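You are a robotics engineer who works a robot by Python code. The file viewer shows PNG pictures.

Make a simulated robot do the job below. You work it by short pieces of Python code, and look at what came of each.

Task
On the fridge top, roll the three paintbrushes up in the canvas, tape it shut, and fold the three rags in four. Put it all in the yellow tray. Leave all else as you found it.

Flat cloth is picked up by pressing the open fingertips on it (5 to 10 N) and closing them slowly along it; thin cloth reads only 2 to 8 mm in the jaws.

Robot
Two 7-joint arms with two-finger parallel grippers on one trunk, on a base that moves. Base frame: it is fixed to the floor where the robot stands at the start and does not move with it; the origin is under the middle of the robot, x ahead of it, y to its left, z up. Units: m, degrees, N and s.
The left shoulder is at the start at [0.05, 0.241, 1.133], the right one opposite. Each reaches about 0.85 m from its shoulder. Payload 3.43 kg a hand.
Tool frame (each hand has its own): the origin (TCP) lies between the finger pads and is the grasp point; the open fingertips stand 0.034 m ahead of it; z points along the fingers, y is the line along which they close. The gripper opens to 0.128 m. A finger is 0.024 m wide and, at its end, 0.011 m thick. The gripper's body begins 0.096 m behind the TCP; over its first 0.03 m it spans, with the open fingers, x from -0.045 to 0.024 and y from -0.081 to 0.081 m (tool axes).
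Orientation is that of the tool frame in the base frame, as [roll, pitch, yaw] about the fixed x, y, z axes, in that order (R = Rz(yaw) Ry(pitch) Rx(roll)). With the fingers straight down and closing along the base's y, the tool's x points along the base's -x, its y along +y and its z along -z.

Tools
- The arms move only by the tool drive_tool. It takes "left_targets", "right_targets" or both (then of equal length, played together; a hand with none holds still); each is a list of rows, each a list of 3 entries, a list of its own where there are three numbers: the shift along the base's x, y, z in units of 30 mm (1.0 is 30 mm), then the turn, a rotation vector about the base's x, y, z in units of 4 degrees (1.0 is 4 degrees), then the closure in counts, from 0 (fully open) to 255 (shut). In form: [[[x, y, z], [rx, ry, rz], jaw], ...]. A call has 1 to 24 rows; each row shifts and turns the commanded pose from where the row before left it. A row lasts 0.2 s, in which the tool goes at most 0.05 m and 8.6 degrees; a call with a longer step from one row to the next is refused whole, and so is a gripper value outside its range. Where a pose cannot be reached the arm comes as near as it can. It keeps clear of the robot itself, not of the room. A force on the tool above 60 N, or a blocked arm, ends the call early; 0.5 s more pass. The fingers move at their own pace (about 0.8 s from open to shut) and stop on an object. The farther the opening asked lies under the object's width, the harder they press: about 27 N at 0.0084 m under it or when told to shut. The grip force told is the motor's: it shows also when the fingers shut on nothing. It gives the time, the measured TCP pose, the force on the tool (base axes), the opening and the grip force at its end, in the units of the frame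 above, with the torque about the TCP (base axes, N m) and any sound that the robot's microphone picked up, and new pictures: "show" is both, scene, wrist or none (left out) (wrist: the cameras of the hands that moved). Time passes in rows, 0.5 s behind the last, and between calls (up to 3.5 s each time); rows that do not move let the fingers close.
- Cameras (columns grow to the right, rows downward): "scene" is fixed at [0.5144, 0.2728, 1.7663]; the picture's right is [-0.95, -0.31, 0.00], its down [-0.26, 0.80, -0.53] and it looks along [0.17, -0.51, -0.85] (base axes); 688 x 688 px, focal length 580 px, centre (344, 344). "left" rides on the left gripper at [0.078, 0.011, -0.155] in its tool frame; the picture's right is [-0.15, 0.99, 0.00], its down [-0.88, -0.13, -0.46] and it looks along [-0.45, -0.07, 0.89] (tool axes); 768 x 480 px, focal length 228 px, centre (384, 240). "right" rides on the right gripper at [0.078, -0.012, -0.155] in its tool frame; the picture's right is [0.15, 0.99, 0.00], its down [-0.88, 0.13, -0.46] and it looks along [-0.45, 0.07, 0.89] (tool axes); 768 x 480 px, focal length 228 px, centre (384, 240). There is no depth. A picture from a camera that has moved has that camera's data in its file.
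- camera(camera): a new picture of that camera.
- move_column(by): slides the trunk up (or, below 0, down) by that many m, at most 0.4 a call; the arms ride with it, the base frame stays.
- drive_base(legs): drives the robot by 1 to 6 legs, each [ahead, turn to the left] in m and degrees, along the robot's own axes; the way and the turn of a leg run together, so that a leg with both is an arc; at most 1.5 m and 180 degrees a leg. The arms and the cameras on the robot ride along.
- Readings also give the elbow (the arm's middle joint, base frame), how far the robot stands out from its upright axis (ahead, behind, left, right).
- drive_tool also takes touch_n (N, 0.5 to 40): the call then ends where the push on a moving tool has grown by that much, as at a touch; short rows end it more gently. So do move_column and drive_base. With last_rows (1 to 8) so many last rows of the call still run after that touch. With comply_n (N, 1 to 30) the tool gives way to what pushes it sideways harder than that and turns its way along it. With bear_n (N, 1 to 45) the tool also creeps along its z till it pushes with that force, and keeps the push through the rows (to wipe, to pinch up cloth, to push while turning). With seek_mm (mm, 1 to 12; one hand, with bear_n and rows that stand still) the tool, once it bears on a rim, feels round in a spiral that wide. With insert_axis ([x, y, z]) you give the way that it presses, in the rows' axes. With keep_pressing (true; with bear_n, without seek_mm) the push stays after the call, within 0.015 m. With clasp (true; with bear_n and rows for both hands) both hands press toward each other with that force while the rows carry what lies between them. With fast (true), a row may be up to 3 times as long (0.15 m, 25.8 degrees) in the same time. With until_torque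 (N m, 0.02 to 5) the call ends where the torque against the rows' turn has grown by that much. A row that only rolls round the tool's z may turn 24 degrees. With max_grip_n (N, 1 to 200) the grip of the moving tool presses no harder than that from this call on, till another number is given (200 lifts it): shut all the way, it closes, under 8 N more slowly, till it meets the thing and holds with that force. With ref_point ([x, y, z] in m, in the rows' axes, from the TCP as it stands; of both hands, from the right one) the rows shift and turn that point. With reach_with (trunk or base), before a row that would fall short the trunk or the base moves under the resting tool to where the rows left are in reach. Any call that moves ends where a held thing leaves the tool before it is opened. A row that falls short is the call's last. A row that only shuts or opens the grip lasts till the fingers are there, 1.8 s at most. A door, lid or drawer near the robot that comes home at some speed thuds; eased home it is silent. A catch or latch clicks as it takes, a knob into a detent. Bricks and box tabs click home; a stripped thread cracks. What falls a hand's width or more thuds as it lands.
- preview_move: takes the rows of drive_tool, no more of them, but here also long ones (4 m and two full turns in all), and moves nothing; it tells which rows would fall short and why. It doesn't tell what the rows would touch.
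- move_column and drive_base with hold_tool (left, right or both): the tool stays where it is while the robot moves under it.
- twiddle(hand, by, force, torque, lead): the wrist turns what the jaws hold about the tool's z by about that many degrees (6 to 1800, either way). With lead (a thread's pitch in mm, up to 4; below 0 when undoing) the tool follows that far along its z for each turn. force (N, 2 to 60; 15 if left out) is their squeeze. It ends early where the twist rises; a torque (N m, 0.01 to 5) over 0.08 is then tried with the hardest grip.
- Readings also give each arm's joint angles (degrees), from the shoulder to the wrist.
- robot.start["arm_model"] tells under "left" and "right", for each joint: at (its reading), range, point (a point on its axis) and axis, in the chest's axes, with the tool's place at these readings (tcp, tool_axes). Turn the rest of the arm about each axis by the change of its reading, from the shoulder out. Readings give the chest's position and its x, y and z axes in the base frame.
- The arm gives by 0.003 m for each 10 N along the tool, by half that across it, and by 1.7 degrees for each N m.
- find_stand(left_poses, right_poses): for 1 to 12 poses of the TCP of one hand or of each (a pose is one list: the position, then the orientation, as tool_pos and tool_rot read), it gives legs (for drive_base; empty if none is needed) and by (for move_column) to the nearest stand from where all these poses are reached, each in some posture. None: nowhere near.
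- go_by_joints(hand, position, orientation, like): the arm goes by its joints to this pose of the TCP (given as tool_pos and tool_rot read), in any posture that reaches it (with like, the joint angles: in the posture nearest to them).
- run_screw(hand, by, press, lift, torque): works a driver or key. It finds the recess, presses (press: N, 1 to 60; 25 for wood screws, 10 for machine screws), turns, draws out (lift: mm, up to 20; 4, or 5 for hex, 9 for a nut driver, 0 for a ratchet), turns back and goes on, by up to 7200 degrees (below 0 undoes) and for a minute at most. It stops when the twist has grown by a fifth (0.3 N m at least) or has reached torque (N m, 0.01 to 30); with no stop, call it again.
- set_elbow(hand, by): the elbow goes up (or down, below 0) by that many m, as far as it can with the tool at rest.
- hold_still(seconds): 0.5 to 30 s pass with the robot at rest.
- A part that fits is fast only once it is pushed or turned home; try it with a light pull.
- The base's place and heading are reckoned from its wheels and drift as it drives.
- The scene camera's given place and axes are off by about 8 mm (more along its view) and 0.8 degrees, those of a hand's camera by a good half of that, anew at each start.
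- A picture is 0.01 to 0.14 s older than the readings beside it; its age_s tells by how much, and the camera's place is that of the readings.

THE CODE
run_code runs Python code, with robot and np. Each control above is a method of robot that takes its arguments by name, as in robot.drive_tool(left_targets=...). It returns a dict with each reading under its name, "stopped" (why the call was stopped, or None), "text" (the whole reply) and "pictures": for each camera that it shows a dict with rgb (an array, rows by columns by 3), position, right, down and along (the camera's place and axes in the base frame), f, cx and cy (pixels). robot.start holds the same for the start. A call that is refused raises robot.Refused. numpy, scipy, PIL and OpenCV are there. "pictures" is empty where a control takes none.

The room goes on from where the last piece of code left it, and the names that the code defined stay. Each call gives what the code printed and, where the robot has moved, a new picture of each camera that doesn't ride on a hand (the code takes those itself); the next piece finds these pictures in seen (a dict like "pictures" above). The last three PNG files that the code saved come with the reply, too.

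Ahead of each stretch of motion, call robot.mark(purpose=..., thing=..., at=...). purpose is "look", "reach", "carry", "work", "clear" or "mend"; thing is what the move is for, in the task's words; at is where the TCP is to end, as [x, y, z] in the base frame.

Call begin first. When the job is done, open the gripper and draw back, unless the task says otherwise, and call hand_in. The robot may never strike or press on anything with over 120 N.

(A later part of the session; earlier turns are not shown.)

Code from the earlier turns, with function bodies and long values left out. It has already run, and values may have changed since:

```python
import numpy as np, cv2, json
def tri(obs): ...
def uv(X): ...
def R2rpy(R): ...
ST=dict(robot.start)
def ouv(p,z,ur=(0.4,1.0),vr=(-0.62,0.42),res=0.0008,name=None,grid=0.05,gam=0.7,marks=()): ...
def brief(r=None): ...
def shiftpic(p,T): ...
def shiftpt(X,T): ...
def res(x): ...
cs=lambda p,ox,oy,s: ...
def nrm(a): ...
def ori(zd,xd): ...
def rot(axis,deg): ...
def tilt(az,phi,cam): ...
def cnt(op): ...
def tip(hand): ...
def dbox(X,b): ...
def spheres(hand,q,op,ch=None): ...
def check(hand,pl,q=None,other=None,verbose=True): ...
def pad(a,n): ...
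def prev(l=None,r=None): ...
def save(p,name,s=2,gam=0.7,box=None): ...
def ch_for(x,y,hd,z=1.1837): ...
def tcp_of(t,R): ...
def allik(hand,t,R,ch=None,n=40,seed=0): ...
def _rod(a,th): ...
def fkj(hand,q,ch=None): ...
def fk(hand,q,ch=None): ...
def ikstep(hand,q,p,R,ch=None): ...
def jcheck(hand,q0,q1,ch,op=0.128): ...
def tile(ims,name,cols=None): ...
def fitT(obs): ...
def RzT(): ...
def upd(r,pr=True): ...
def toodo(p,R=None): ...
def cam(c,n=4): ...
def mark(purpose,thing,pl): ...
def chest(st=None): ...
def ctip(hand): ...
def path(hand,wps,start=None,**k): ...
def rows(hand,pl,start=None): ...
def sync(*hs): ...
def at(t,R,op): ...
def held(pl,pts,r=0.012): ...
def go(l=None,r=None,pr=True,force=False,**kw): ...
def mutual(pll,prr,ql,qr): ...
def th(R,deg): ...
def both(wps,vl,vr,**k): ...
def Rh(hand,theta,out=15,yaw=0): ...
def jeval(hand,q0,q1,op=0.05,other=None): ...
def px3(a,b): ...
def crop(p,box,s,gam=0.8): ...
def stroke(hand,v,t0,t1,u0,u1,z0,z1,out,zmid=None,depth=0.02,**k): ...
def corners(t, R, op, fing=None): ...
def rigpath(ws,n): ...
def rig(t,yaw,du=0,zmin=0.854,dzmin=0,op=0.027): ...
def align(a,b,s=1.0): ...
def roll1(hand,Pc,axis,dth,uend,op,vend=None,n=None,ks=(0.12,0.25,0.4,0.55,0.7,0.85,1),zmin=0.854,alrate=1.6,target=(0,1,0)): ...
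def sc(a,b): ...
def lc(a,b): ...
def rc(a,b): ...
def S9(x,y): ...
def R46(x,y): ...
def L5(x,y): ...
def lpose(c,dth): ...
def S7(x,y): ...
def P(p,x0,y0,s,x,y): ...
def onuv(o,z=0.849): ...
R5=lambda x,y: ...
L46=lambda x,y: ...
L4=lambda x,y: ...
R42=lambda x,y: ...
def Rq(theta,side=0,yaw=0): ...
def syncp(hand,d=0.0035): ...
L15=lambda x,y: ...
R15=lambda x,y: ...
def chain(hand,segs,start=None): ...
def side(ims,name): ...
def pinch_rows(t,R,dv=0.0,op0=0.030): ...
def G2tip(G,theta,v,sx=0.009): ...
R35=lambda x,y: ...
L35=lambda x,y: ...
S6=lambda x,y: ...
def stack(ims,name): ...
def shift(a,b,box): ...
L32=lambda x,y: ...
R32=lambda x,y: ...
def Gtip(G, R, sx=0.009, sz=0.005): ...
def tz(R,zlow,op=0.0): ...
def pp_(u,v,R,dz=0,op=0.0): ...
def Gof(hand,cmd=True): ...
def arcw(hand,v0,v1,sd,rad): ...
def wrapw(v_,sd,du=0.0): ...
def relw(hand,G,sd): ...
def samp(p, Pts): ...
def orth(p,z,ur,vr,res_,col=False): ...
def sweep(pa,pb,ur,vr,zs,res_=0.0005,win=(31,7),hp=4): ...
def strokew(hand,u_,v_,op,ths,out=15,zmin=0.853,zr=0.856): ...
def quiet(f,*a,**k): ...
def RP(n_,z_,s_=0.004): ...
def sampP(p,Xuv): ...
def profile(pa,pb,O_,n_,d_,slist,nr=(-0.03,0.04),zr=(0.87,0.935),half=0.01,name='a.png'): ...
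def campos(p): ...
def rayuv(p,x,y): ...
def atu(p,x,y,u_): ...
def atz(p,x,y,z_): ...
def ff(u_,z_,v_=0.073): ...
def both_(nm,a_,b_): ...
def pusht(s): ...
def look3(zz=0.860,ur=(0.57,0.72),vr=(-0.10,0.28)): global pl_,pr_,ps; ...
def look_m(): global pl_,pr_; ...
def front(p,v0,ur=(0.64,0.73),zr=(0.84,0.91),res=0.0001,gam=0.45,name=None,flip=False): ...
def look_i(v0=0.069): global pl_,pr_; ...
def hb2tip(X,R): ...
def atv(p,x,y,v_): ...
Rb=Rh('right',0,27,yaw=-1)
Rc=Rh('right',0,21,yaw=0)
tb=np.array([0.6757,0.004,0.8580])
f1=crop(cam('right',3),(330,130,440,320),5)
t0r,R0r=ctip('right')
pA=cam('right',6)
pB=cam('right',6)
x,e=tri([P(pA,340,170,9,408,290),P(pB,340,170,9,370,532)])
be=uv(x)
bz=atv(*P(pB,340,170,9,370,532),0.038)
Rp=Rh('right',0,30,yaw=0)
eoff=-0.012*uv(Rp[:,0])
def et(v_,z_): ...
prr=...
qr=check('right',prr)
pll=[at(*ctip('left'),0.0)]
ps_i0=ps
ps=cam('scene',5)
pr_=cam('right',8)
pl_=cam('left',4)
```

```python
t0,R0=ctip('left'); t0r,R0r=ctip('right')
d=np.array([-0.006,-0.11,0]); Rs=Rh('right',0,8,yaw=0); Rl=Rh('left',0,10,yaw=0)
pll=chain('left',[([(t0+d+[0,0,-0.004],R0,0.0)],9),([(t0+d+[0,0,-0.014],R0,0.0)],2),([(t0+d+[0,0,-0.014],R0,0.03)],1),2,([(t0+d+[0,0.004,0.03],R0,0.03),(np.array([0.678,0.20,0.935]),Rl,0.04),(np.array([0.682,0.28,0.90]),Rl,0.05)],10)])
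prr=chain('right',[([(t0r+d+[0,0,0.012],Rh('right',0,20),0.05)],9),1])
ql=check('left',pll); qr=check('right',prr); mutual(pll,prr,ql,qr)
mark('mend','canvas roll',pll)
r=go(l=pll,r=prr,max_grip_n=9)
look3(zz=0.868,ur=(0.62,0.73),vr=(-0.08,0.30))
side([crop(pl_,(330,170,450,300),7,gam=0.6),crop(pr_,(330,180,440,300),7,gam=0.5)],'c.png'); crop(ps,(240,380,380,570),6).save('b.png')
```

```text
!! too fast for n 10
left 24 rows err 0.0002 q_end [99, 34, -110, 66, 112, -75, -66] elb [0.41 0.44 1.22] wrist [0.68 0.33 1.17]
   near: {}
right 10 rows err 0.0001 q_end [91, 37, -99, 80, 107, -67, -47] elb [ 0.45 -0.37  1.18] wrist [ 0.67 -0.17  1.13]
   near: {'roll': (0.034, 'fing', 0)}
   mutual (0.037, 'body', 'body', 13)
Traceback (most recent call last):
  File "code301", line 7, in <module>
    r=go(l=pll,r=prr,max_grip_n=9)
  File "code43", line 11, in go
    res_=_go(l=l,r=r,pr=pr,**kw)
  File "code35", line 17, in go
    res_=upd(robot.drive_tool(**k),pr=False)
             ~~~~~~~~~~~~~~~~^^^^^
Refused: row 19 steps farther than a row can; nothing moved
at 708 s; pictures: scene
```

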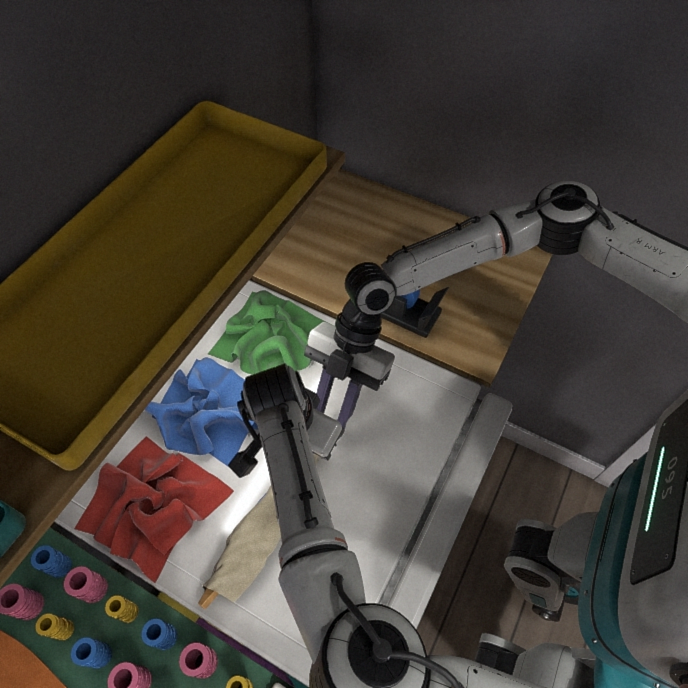

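```python
pll=chain('left',[([(t0+d+[0,0,-0.004],R0,0.0)],9),([(t0+d+[0,0,-0.014],R0,0.0)],2),([(t0+d+[0,0,-0.014],R0,0.03)],1),2])
mark('mend','canvas roll',pll)
r=go(l=pll,r=prr,max_grip_n=200)
pll=chain('left',[([(t0+d+[0,0.004,0.03],R0,0.03),(np.array([0.678,0.20,0.935]),Rl,0.04),(np.array([0.682,0.28,0.90]),Rl,0.05)],14)])
mark('mend','paintbrush',pll)
r=go(l=pll)
look3(zz=0.868,ur=(0.62,0.73),vr=(-0.08,0.30))
side([crop(pl_,(330,170,450,300),7,gam=0.6),crop(pr_,(330,180,440,300),7,gam=0.5)],'c.png'); crop(ps,(240,380,380,570),6).save('b.png')
```

```text
left tip [ 0.6699 -0.03    0.8904] z [-0.   -0.21 -0.98] x [-0.    0.98 -0.21] open 0.0297 g 0.2 F [ 0.  -0.1  2. ] elb [0.46 0.24 1.2 ] q [94, -5, -107, 50, 113, -71, -43]
right tip [ 0.6695 -0.0758  0.8804] z [-0.    0.34 -0.94] x [-0.   -0.94 -0.34] open 0.0501 g 0.0 F [-1.3 -0.6  1.5] elb [ 0.45 -0.37  1.18] q [90, 36, -98, 80, 106, -67, -48]
t 711.3 chest [ 0.1193 -0.0015  1.183 ]
  > left joints allow a turn about the tool's z of: [130.0, -230.0]
  > right joints allow a turn about the tool's z of: [240.0, -120.0]
  > stops so far: 1
left tip [0.6824 0.2807 0.8992] z [-0.   -0.17 -0.99] x [ 0.    0.99 -0.17] open 0.0496 g 0.0 F [-0.7 -0.2  0.5] elb [0.41 0.44 1.22] q [99, 34, -110, 66, 112, -75, -66]
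right tip [ 0.6695 -0.0759  0.8805] z [-0.    0.34 -0.94] x [-0.   -0.94 -0.34] open 0.0501 g 0.1 F [-2.  -0.1  1.3] elb [ 0.45 -0.37  1.18] q [90, 36, -98, 80, 106, -68, -47]
t 714.6 chest [ 0.1192 -0.0015  1.1817]
  > left joints allow a turn about the tool's z of: [100.0, -250.0]
  > stops so far: 1
at 715 s; pictures: scene, a.png, c.png, b.png
```

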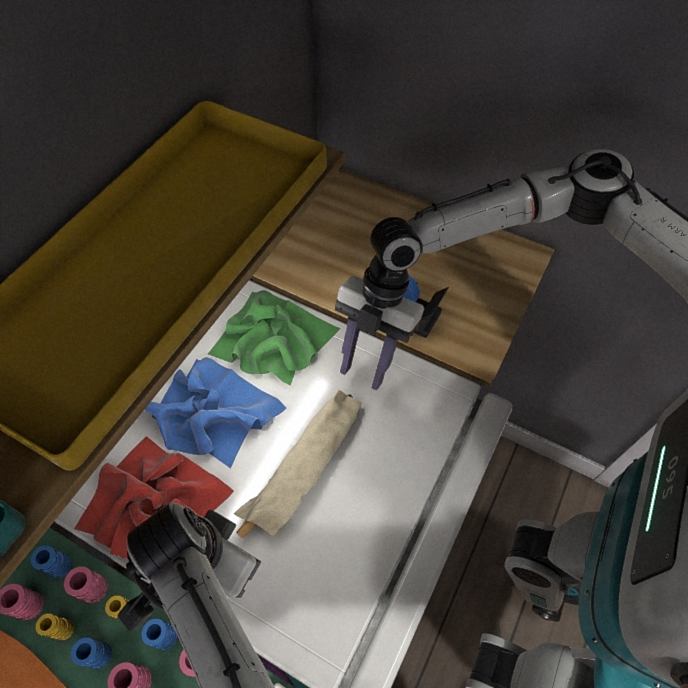

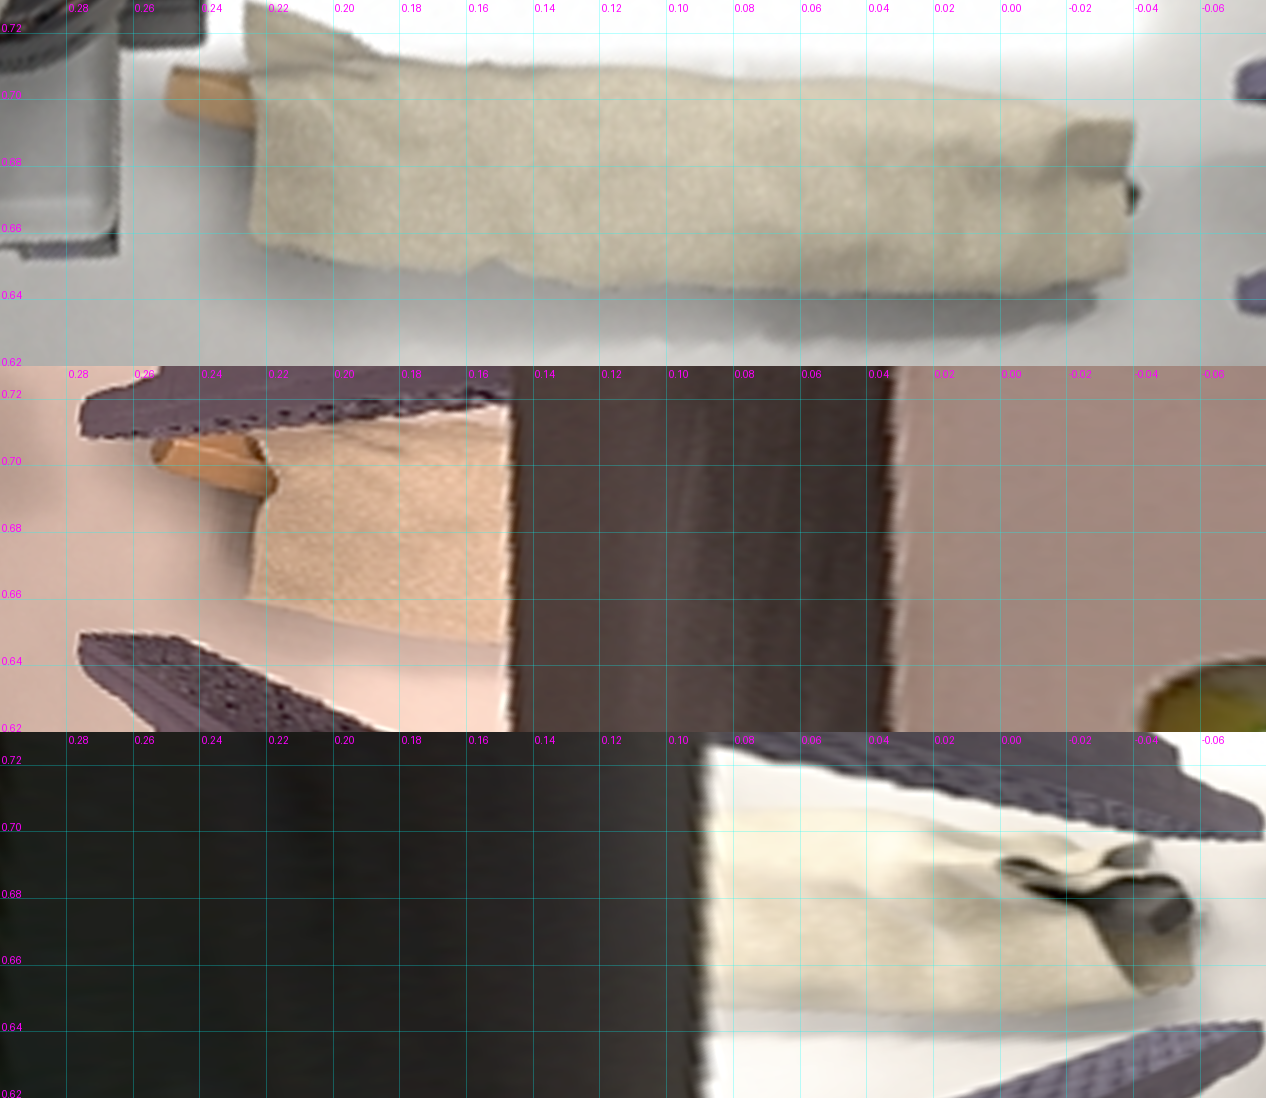

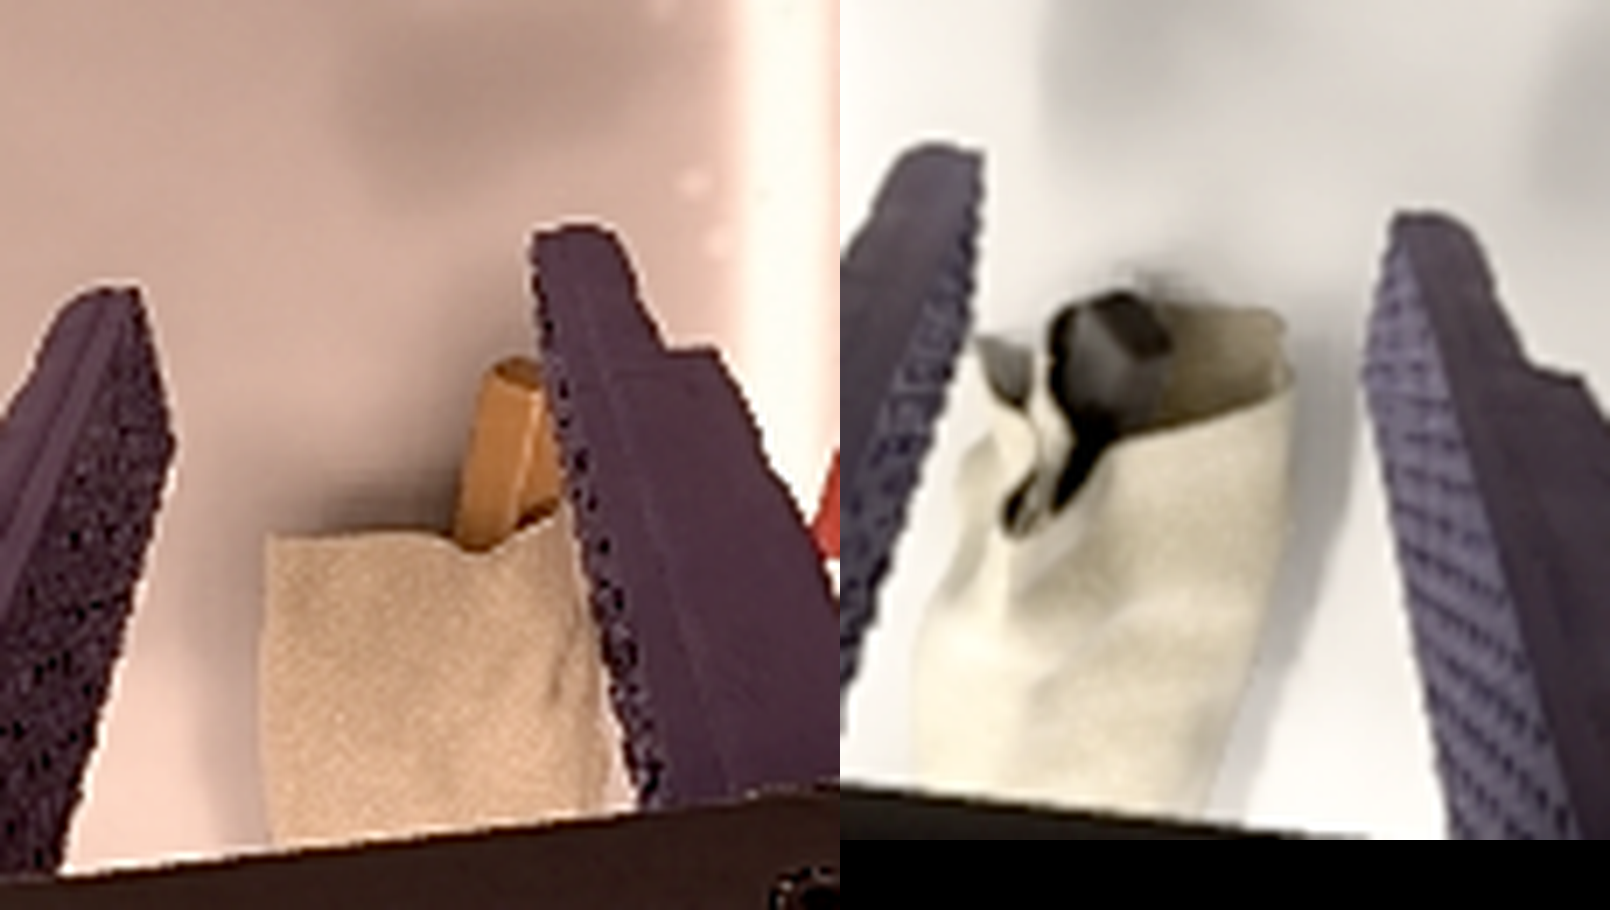

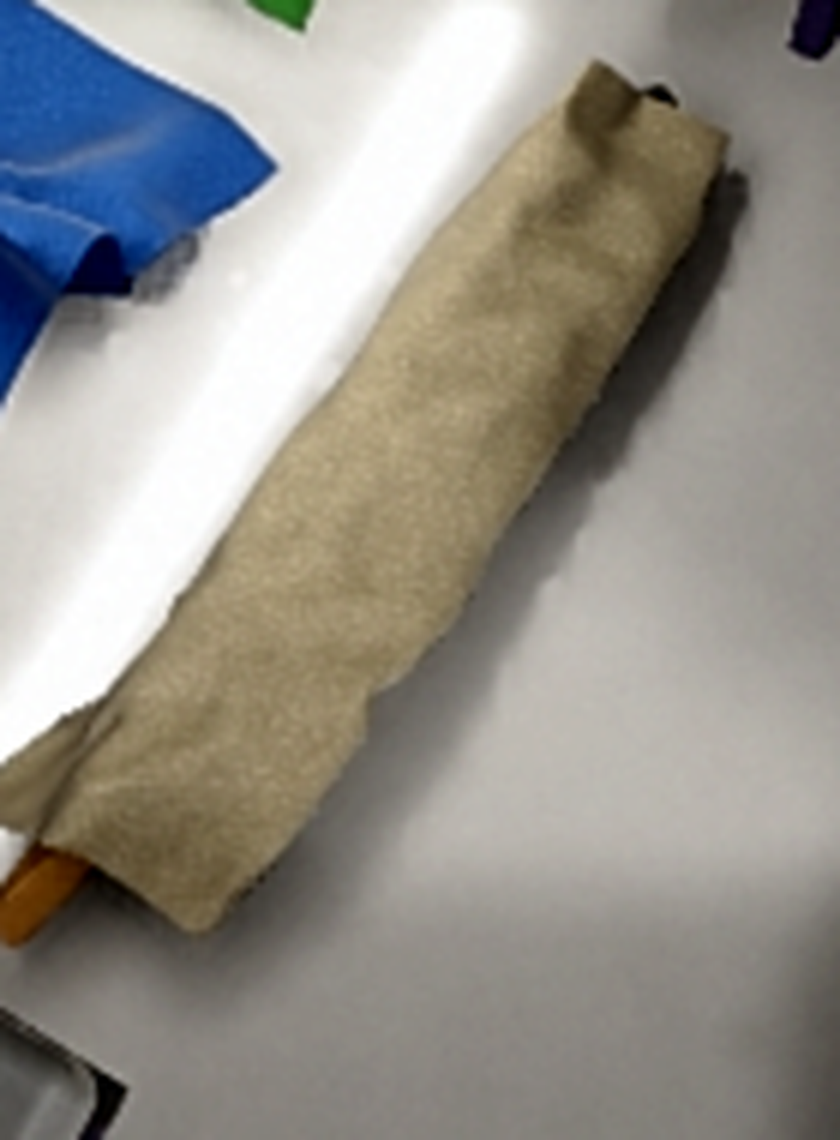

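```python
Rs=Rh('right',0,6,yaw=-3); Rp=Rh('left',0,28,yaw=-7)
ts=np.array([0.674,-0.0615,tz(Rs,0.8525,0)])
eL=-0.012*uv(Rp[:,0]); print(eL)
pd=np.array([-0.14,-1,0]); pd/=np.linalg.norm(pd)
E0=np.array([0.7035,0.253,0.8640])
prr=chain('right',[([(ts+[0,-0.008,0.008],Rs,0.0),(ts,Rs,0.0)],7),1])
pll=chain('left',[([(E0-pd*0.016-eL+[0,0,0.012],Rp,0.0),(E0-pd*0.010-eL,Rp,0.0)],7),1,([(E0+pd*0.036-eL,Rp,0.0)],10),([(E0+pd*0.012-eL+[0,0,0.022],Rh('left',0,20,yaw=-5),0.06)],5),1])
print(corners(E0-eL,Rp,0)[:,2].min())
ql=check('left',pll); qr=check('right',prr)
mark('mend','paintbrush',pll)
r=go(l=pll,r=prr,touch_n=7)
look3(zz=0.868,ur=(0.62,0.74),vr=(-0.08,0.30))
side([crop(pl_,(330,170,450,300),7,gam=0.6),crop(pr_,(330,180,440,300),7,gam=0.5)],'c.png'); crop(ps,(225,380,380,570),6).save('b.png')
```

```text
[-0.0012912 -0.0105168  0.005634 ]
0.8527323412465693
left 24 rows err 0.0002 q_end [92, 30, -105, 52, 120, -76, -81] elb [0.42 0.42 1.18] wrist [0.71 0.34 1.13]
   near: {'shelf': (0.028, 'wrist', 4), 'traywall': (0.048, 'wrist', 23), 'teal': (0.042, 'wrist', 3), 'rags': (0.03, 'fing', 8)}
right 8 rows err 0.0002 q_end [92, 24, -105, 74, 99, -72, -35] elb [ 0.48 -0.31  1.19] wrist [ 0.67 -0.09  1.12]
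   near: {'roll': (0.03, 'fing', 6)}
left tip [0.7033 0.2517 0.8797] z [-0.03 -0.34 -0.94] x [ 0.08  0.94 -0.34] open 0.06 g 0.1 F [-0.1  0.8  1.3] elb [0.42 0.42 1.18] q [91, 30, -104, 52, 119, -76, -81]
right tip [ 0.6745 -0.0625  0.8532] z [ 0.01  0.11 -0.99] x [-0.05 -0.99 -0.11] open 0.0 g 21.6 F [-0.2  0.2  0.7] elb [ 0.48 -0.31  1.19] q [92, 24, -105, 74, 100, -72, -36]
t 721.3 chest [ 0.1193 -0.0016  1.1821]
  > left joints allow a turn about the tool's z of: [90.0, -260.0]
  > right joints allow a turn about the tool's z of: [210.0, -130.0]
  > stops so far: 1
at 721 s; pictures: scene, a.png, c.png, b.png
```

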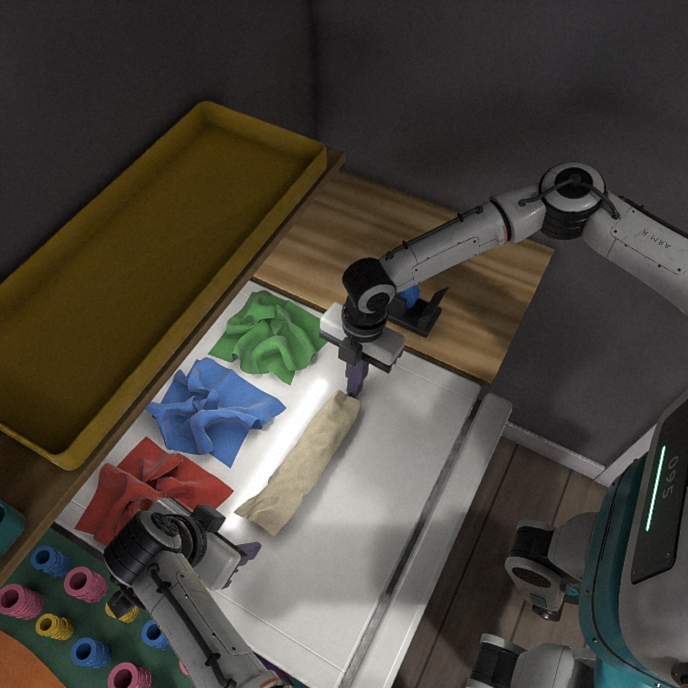

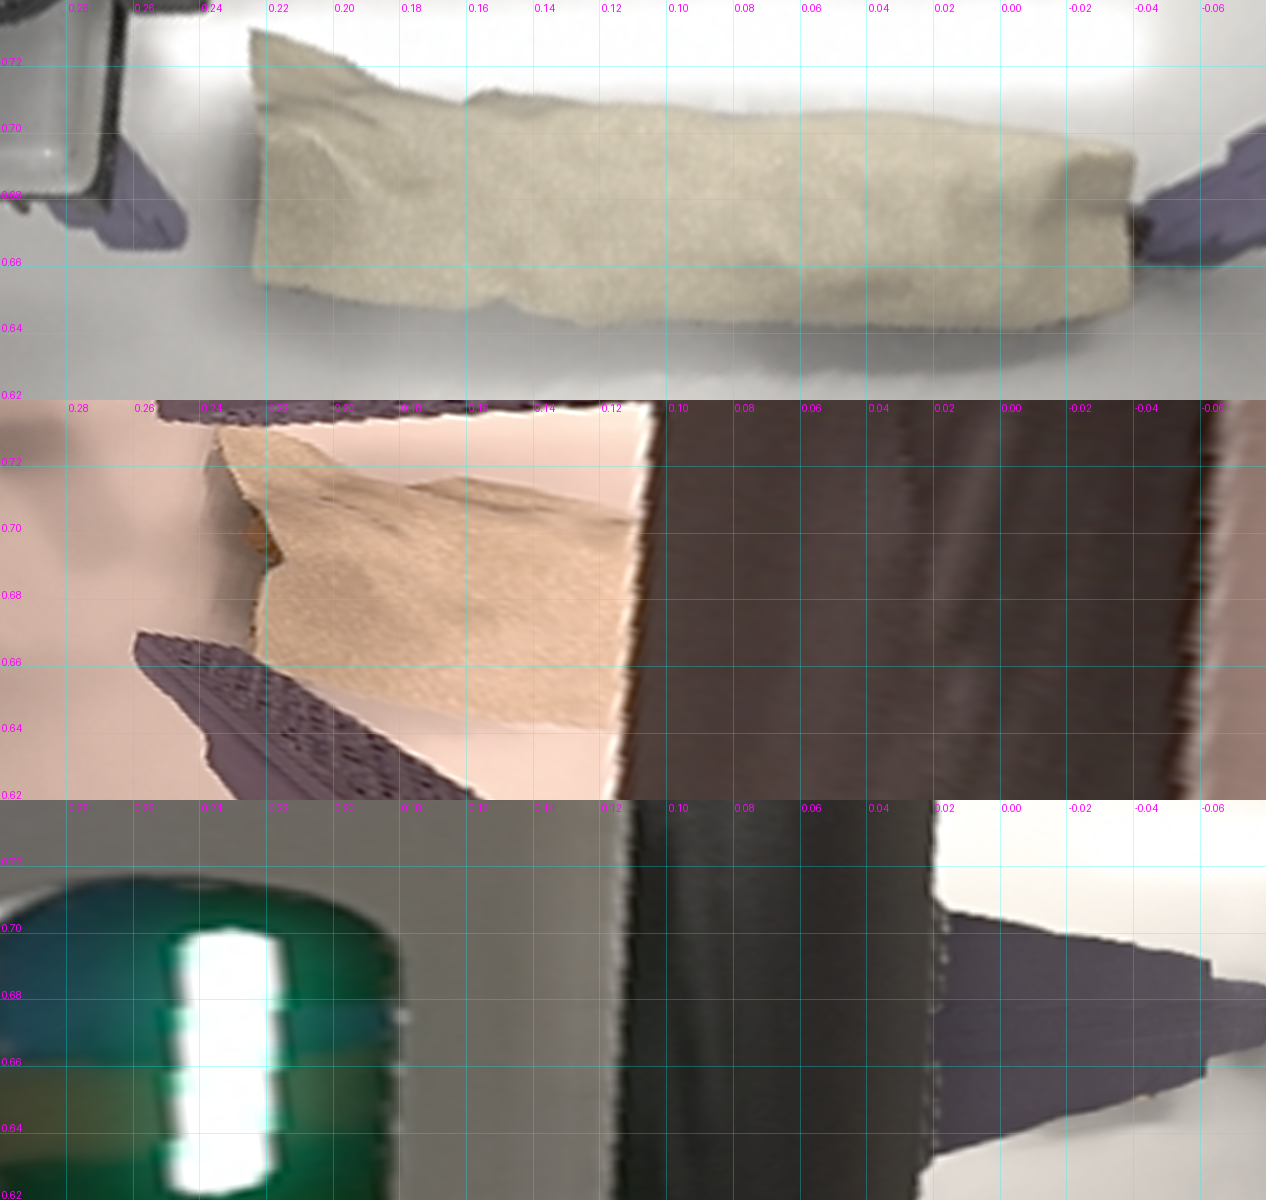

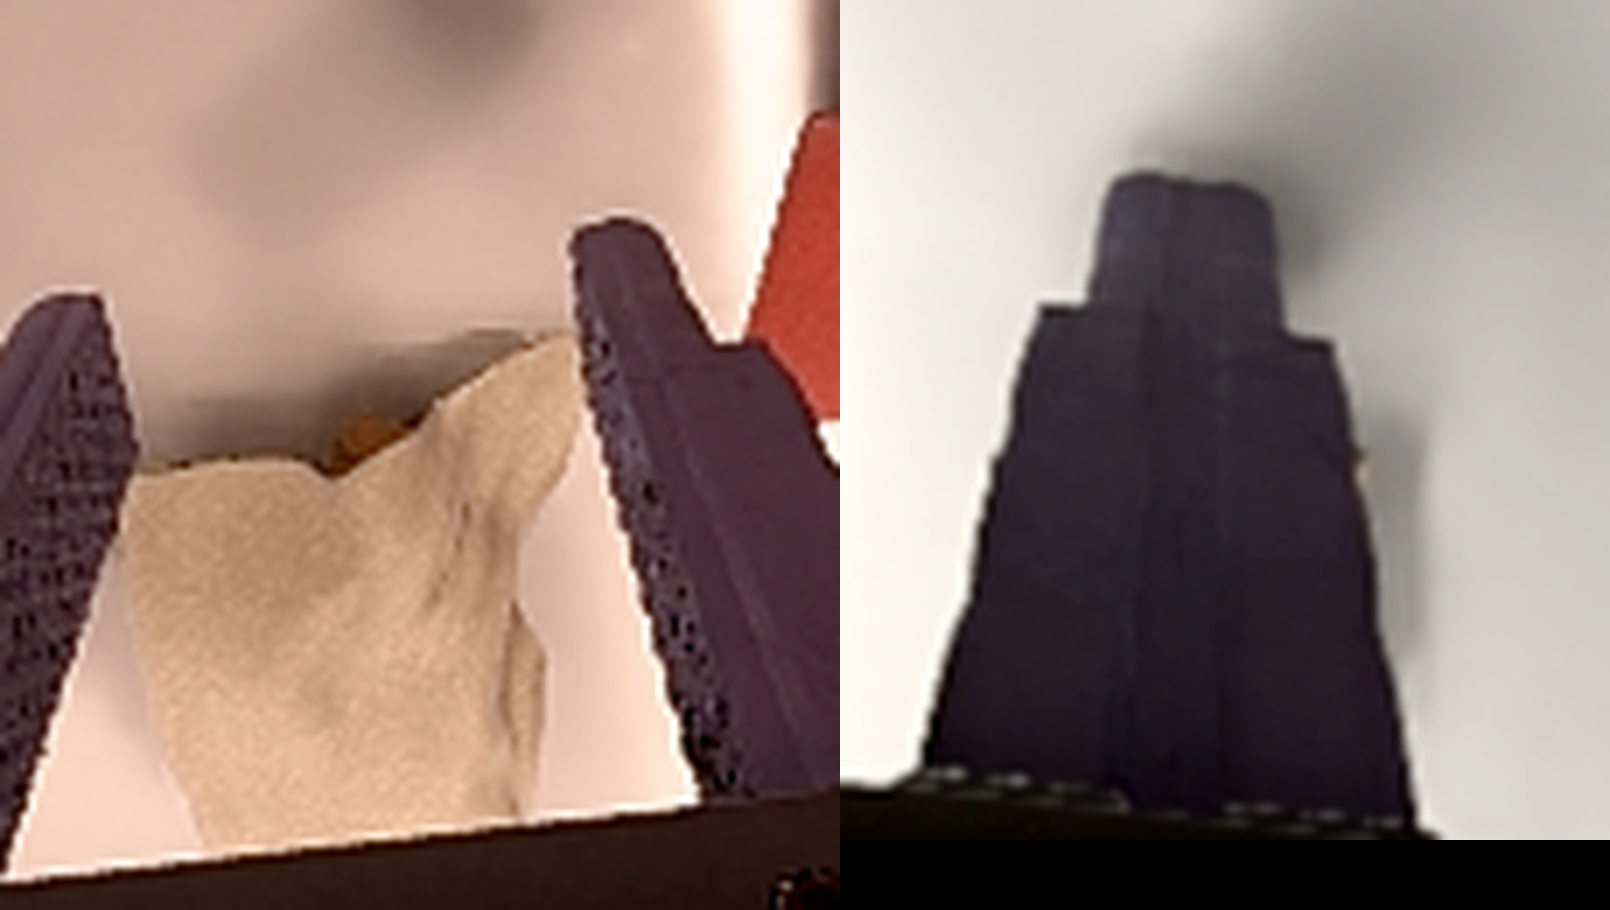

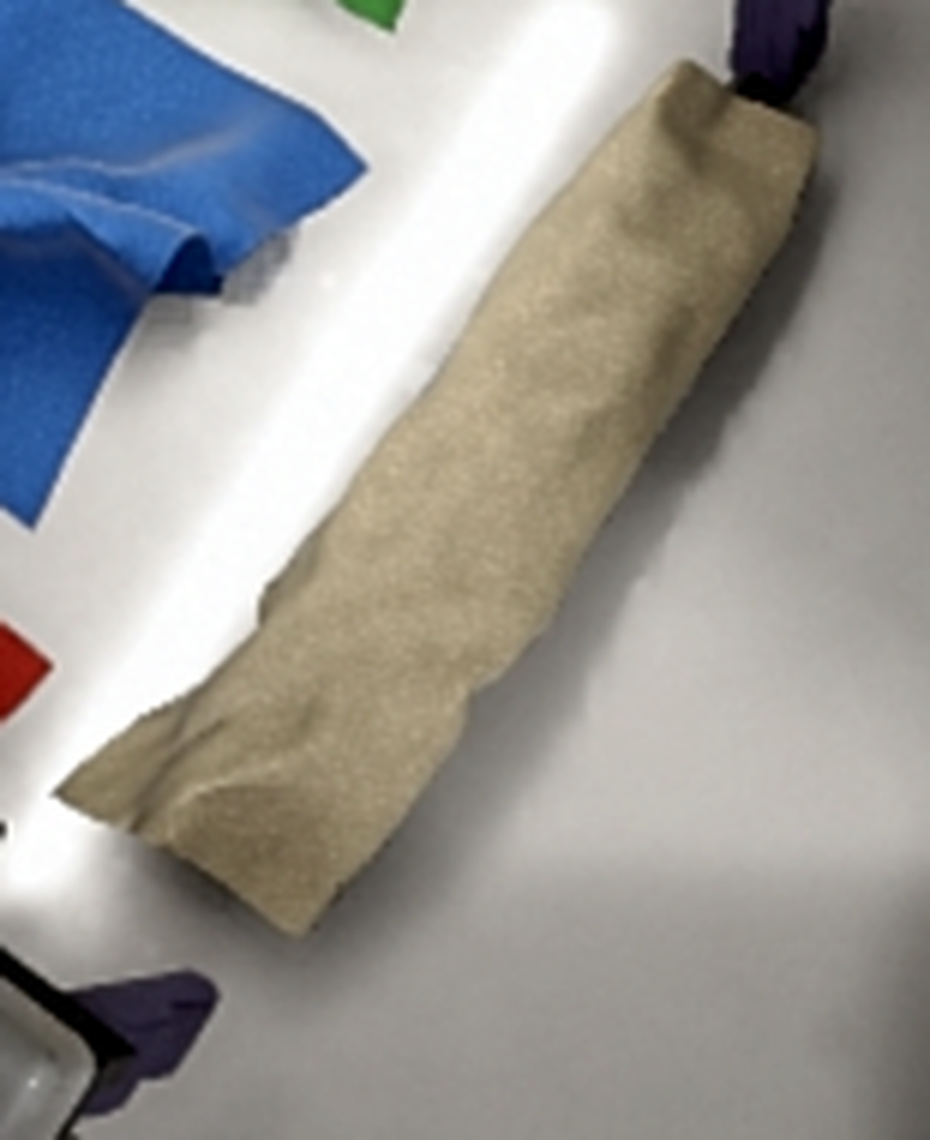

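```python
Rr=Rh('right',4,6,yaw=-3); Rl=Rh('left',5,10,yaw=-5)
tr=np.array([0.687,-0.029,0.8775]); tl=np.array([0.695,0.214,tz(Rl,0.8525,0.094)]); print(tl,tz(Rl,0.8525,0.02))
t0r,R0r=ctip('right')
prr=chain('right',[([(t0r+[0.002,-0.005,0.02],R0r,0.0),(tr+[0,-0.018,0.026],Rr,0.04),(tr+[0,-0.002,0.018],Rr,0.044),(tr,Rr,0.044)],11),1])
pll=chain('left',[([(tl+[0,0.014,0.028],Rl,0.096),(tl+[0,0.001,0.018],Rl,0.096),(tl,Rl,0.094)],11),1])
ql=check('left',pll); qr=check('right',prr)
mark('reach','canvas roll',pll)
r=go(l=pll,r=prr,touch_n=7)
look3(zz=0.868,ur=(0.62,0.76),vr=(-0.08,0.30))
side([crop(pl_,(300,150,470,300),6,gam=0.6),crop(pr_,(330,170,440,300),7,gam=0.5)],'c.png')
```

```text
[0.695      0.214      0.85963088] 0.8564061193248019
left 12 rows err 0.0002 q_end [95, 29, -110, 69, 108, -66, -63] elb [0.43 0.41 1.2 ] wrist [0.68 0.26 1.12]
   near: {'shelf': (0.033, 'wrist', 0), 'traywall': (0.049, 'wrist', 0), 'rags': (0.023, 'fing', 11), 'roll': (0.028, 'fing', 11)}
right 12 rows err 0.0002 q_end [95, 20, -105, 74, 98, -71, -32] elb [ 0.48 -0.29  1.2 ] wrist [ 0.67 -0.06  1.15]
   near: {'roll': (0.034, 'fing', 0)}
left tip [0.6955 0.2147 0.8587] z [ 0.07 -0.18 -0.98] x [ 0.1   0.98 -0.18] open 0.096 g 0.1 F [-0.7  0.3  2. ] elb [0.43 0.41 1.2 ] q [95, 29, -111, 69, 108, -65, -63]
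right tip [ 0.6873 -0.03    0.8762] z [ 0.07  0.1  -0.99] x [-0.04 -0.99 -0.11] open 0.0439 g 0.2 F [-0.4  0.2  1.9] elb [ 0.48 -0.29  1.2 ] q [94, 20, -104, 73, 98, -72, -32]
t 725.6 chest [ 0.1194 -0.0015  1.1813]
  > left joints allow a turn about the tool's z of: [110.0, -250.0]
  > right joints allow a turn about the tool's z of: [220.0, -140.0]
  > stops so far: 1
at 726 s; pictures: scene, a.png, c.png
```

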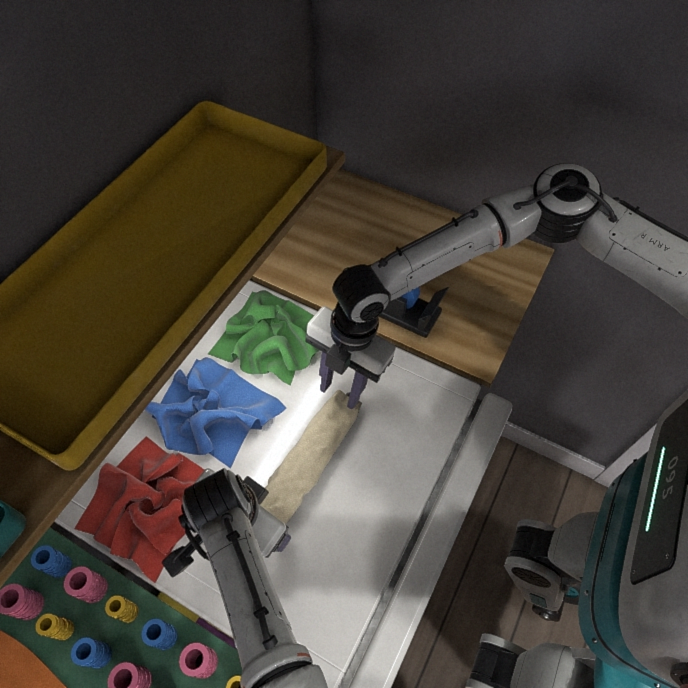

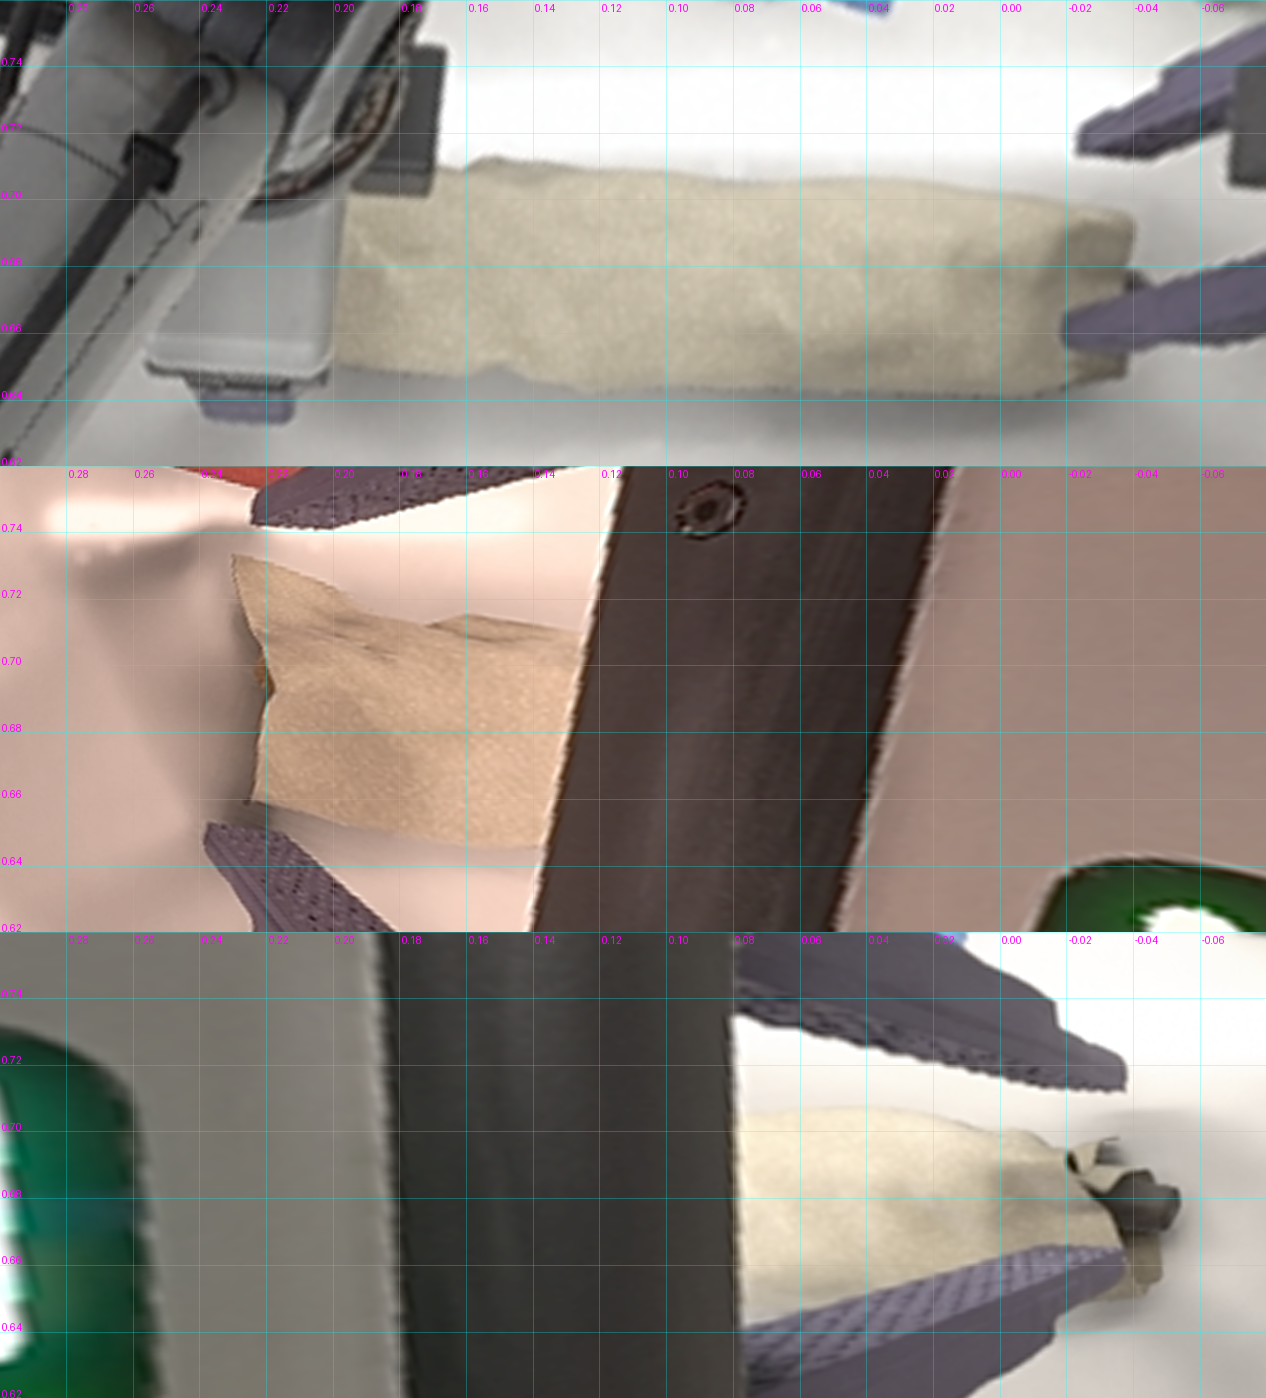

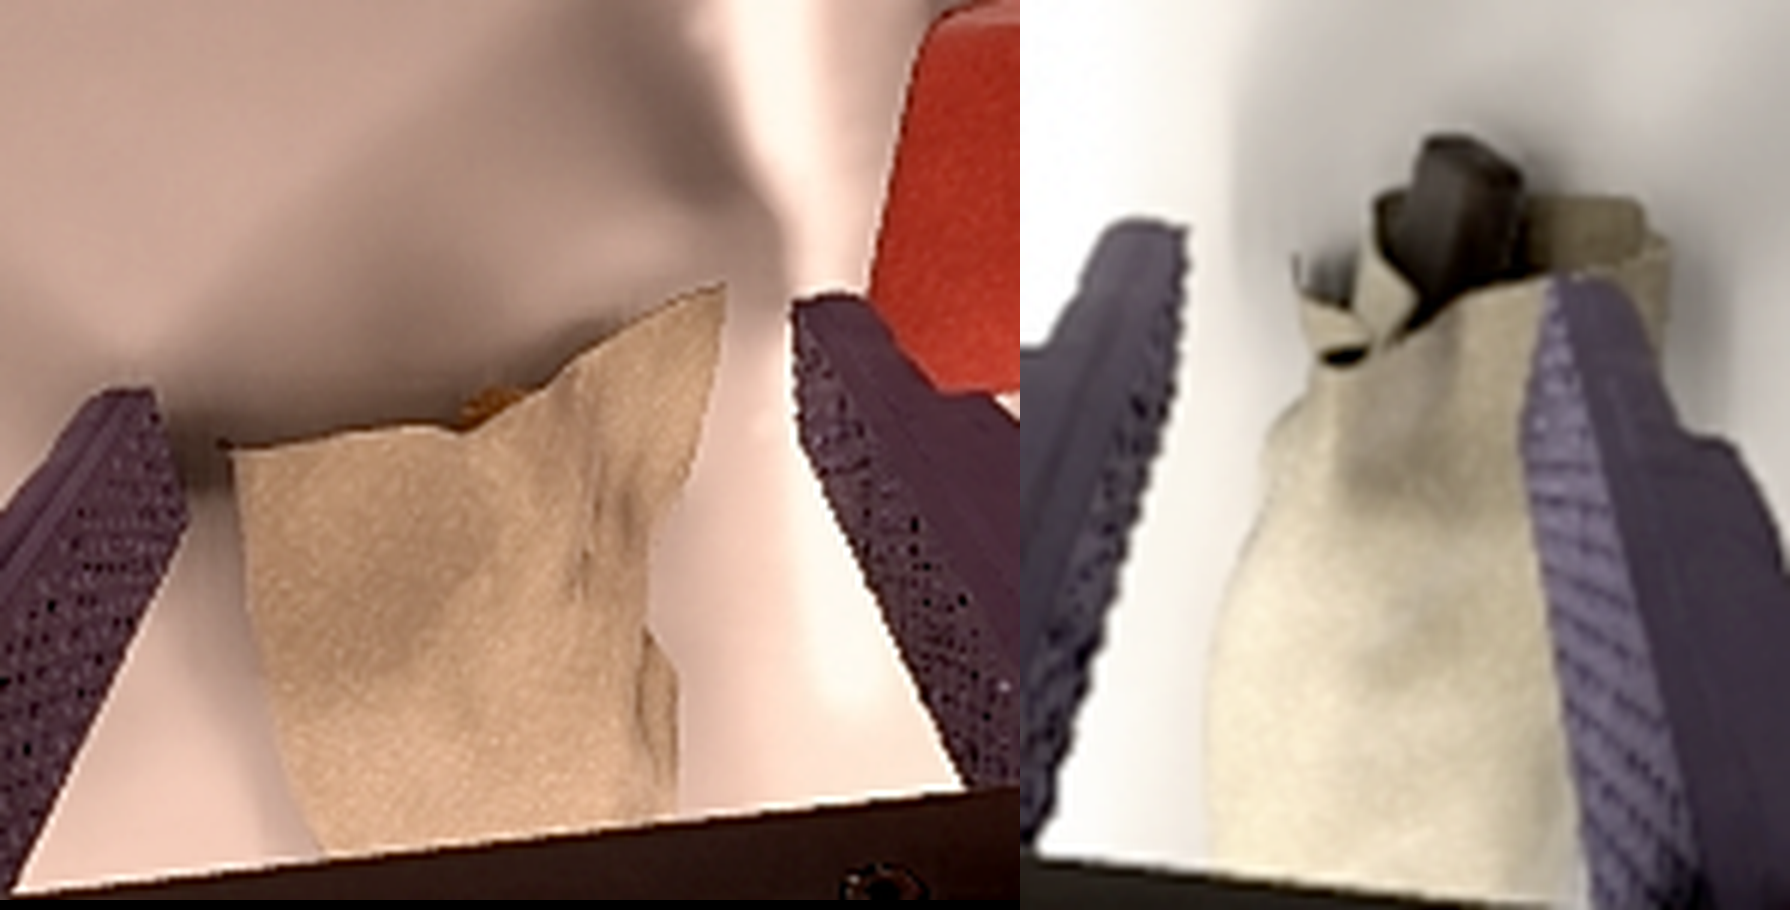

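```python
tr2=np.array([0.688,-0.026,0.8770]); tl2=np.array([0.699,0.214,0.8568])
prr=chain('right',[([(tr2,Rr,0.0)],3),2]); pll=chain('left',[([(tl2,Rl,0.0)],3),2])
mark('reach','canvas roll',pll)
r=go(l=pll,r=prr,max_grip_n=6)
look3(zz=0.868,ur=(0.62,0.76),vr=(-0.08,0.30))
side([crop(pl_,(300,150,470,300),6,gam=0.6),crop(pr_,(330,170,440,300),7,gam=0.5)],'c.png')
```

```text
left tip [0.6995 0.2141 0.8567] z [ 0.07 -0.18 -0.98] x [ 0.1   0.98 -0.18] open 0.0778 g 0.2 F [-2.   0.1  1.6] elb [0.43 0.41 1.2 ] q [94, 28, -111, 67, 108, -66, -64]
right tip [ 0.6881 -0.0269  0.8762] z [ 0.07  0.1  -0.99] x [-0.04 -0.99 -0.1 ] open 0.0258 g 0.0 F [-1.3 -0.3  2. ] elb [ 0.48 -0.28  1.2 ] q [94, 19, -104, 73, 98, -72, -32]
t 727.1 chest [ 0.1192 -0.0015  1.1813]
  > left joints allow a turn about the tool's z of: [110.0, -250.0]
  > right joints allow a turn about the tool's z of: [220.0, -140.0]
  > stops so far: 1
at 727 s; pictures: scene, a.png, c.png
```

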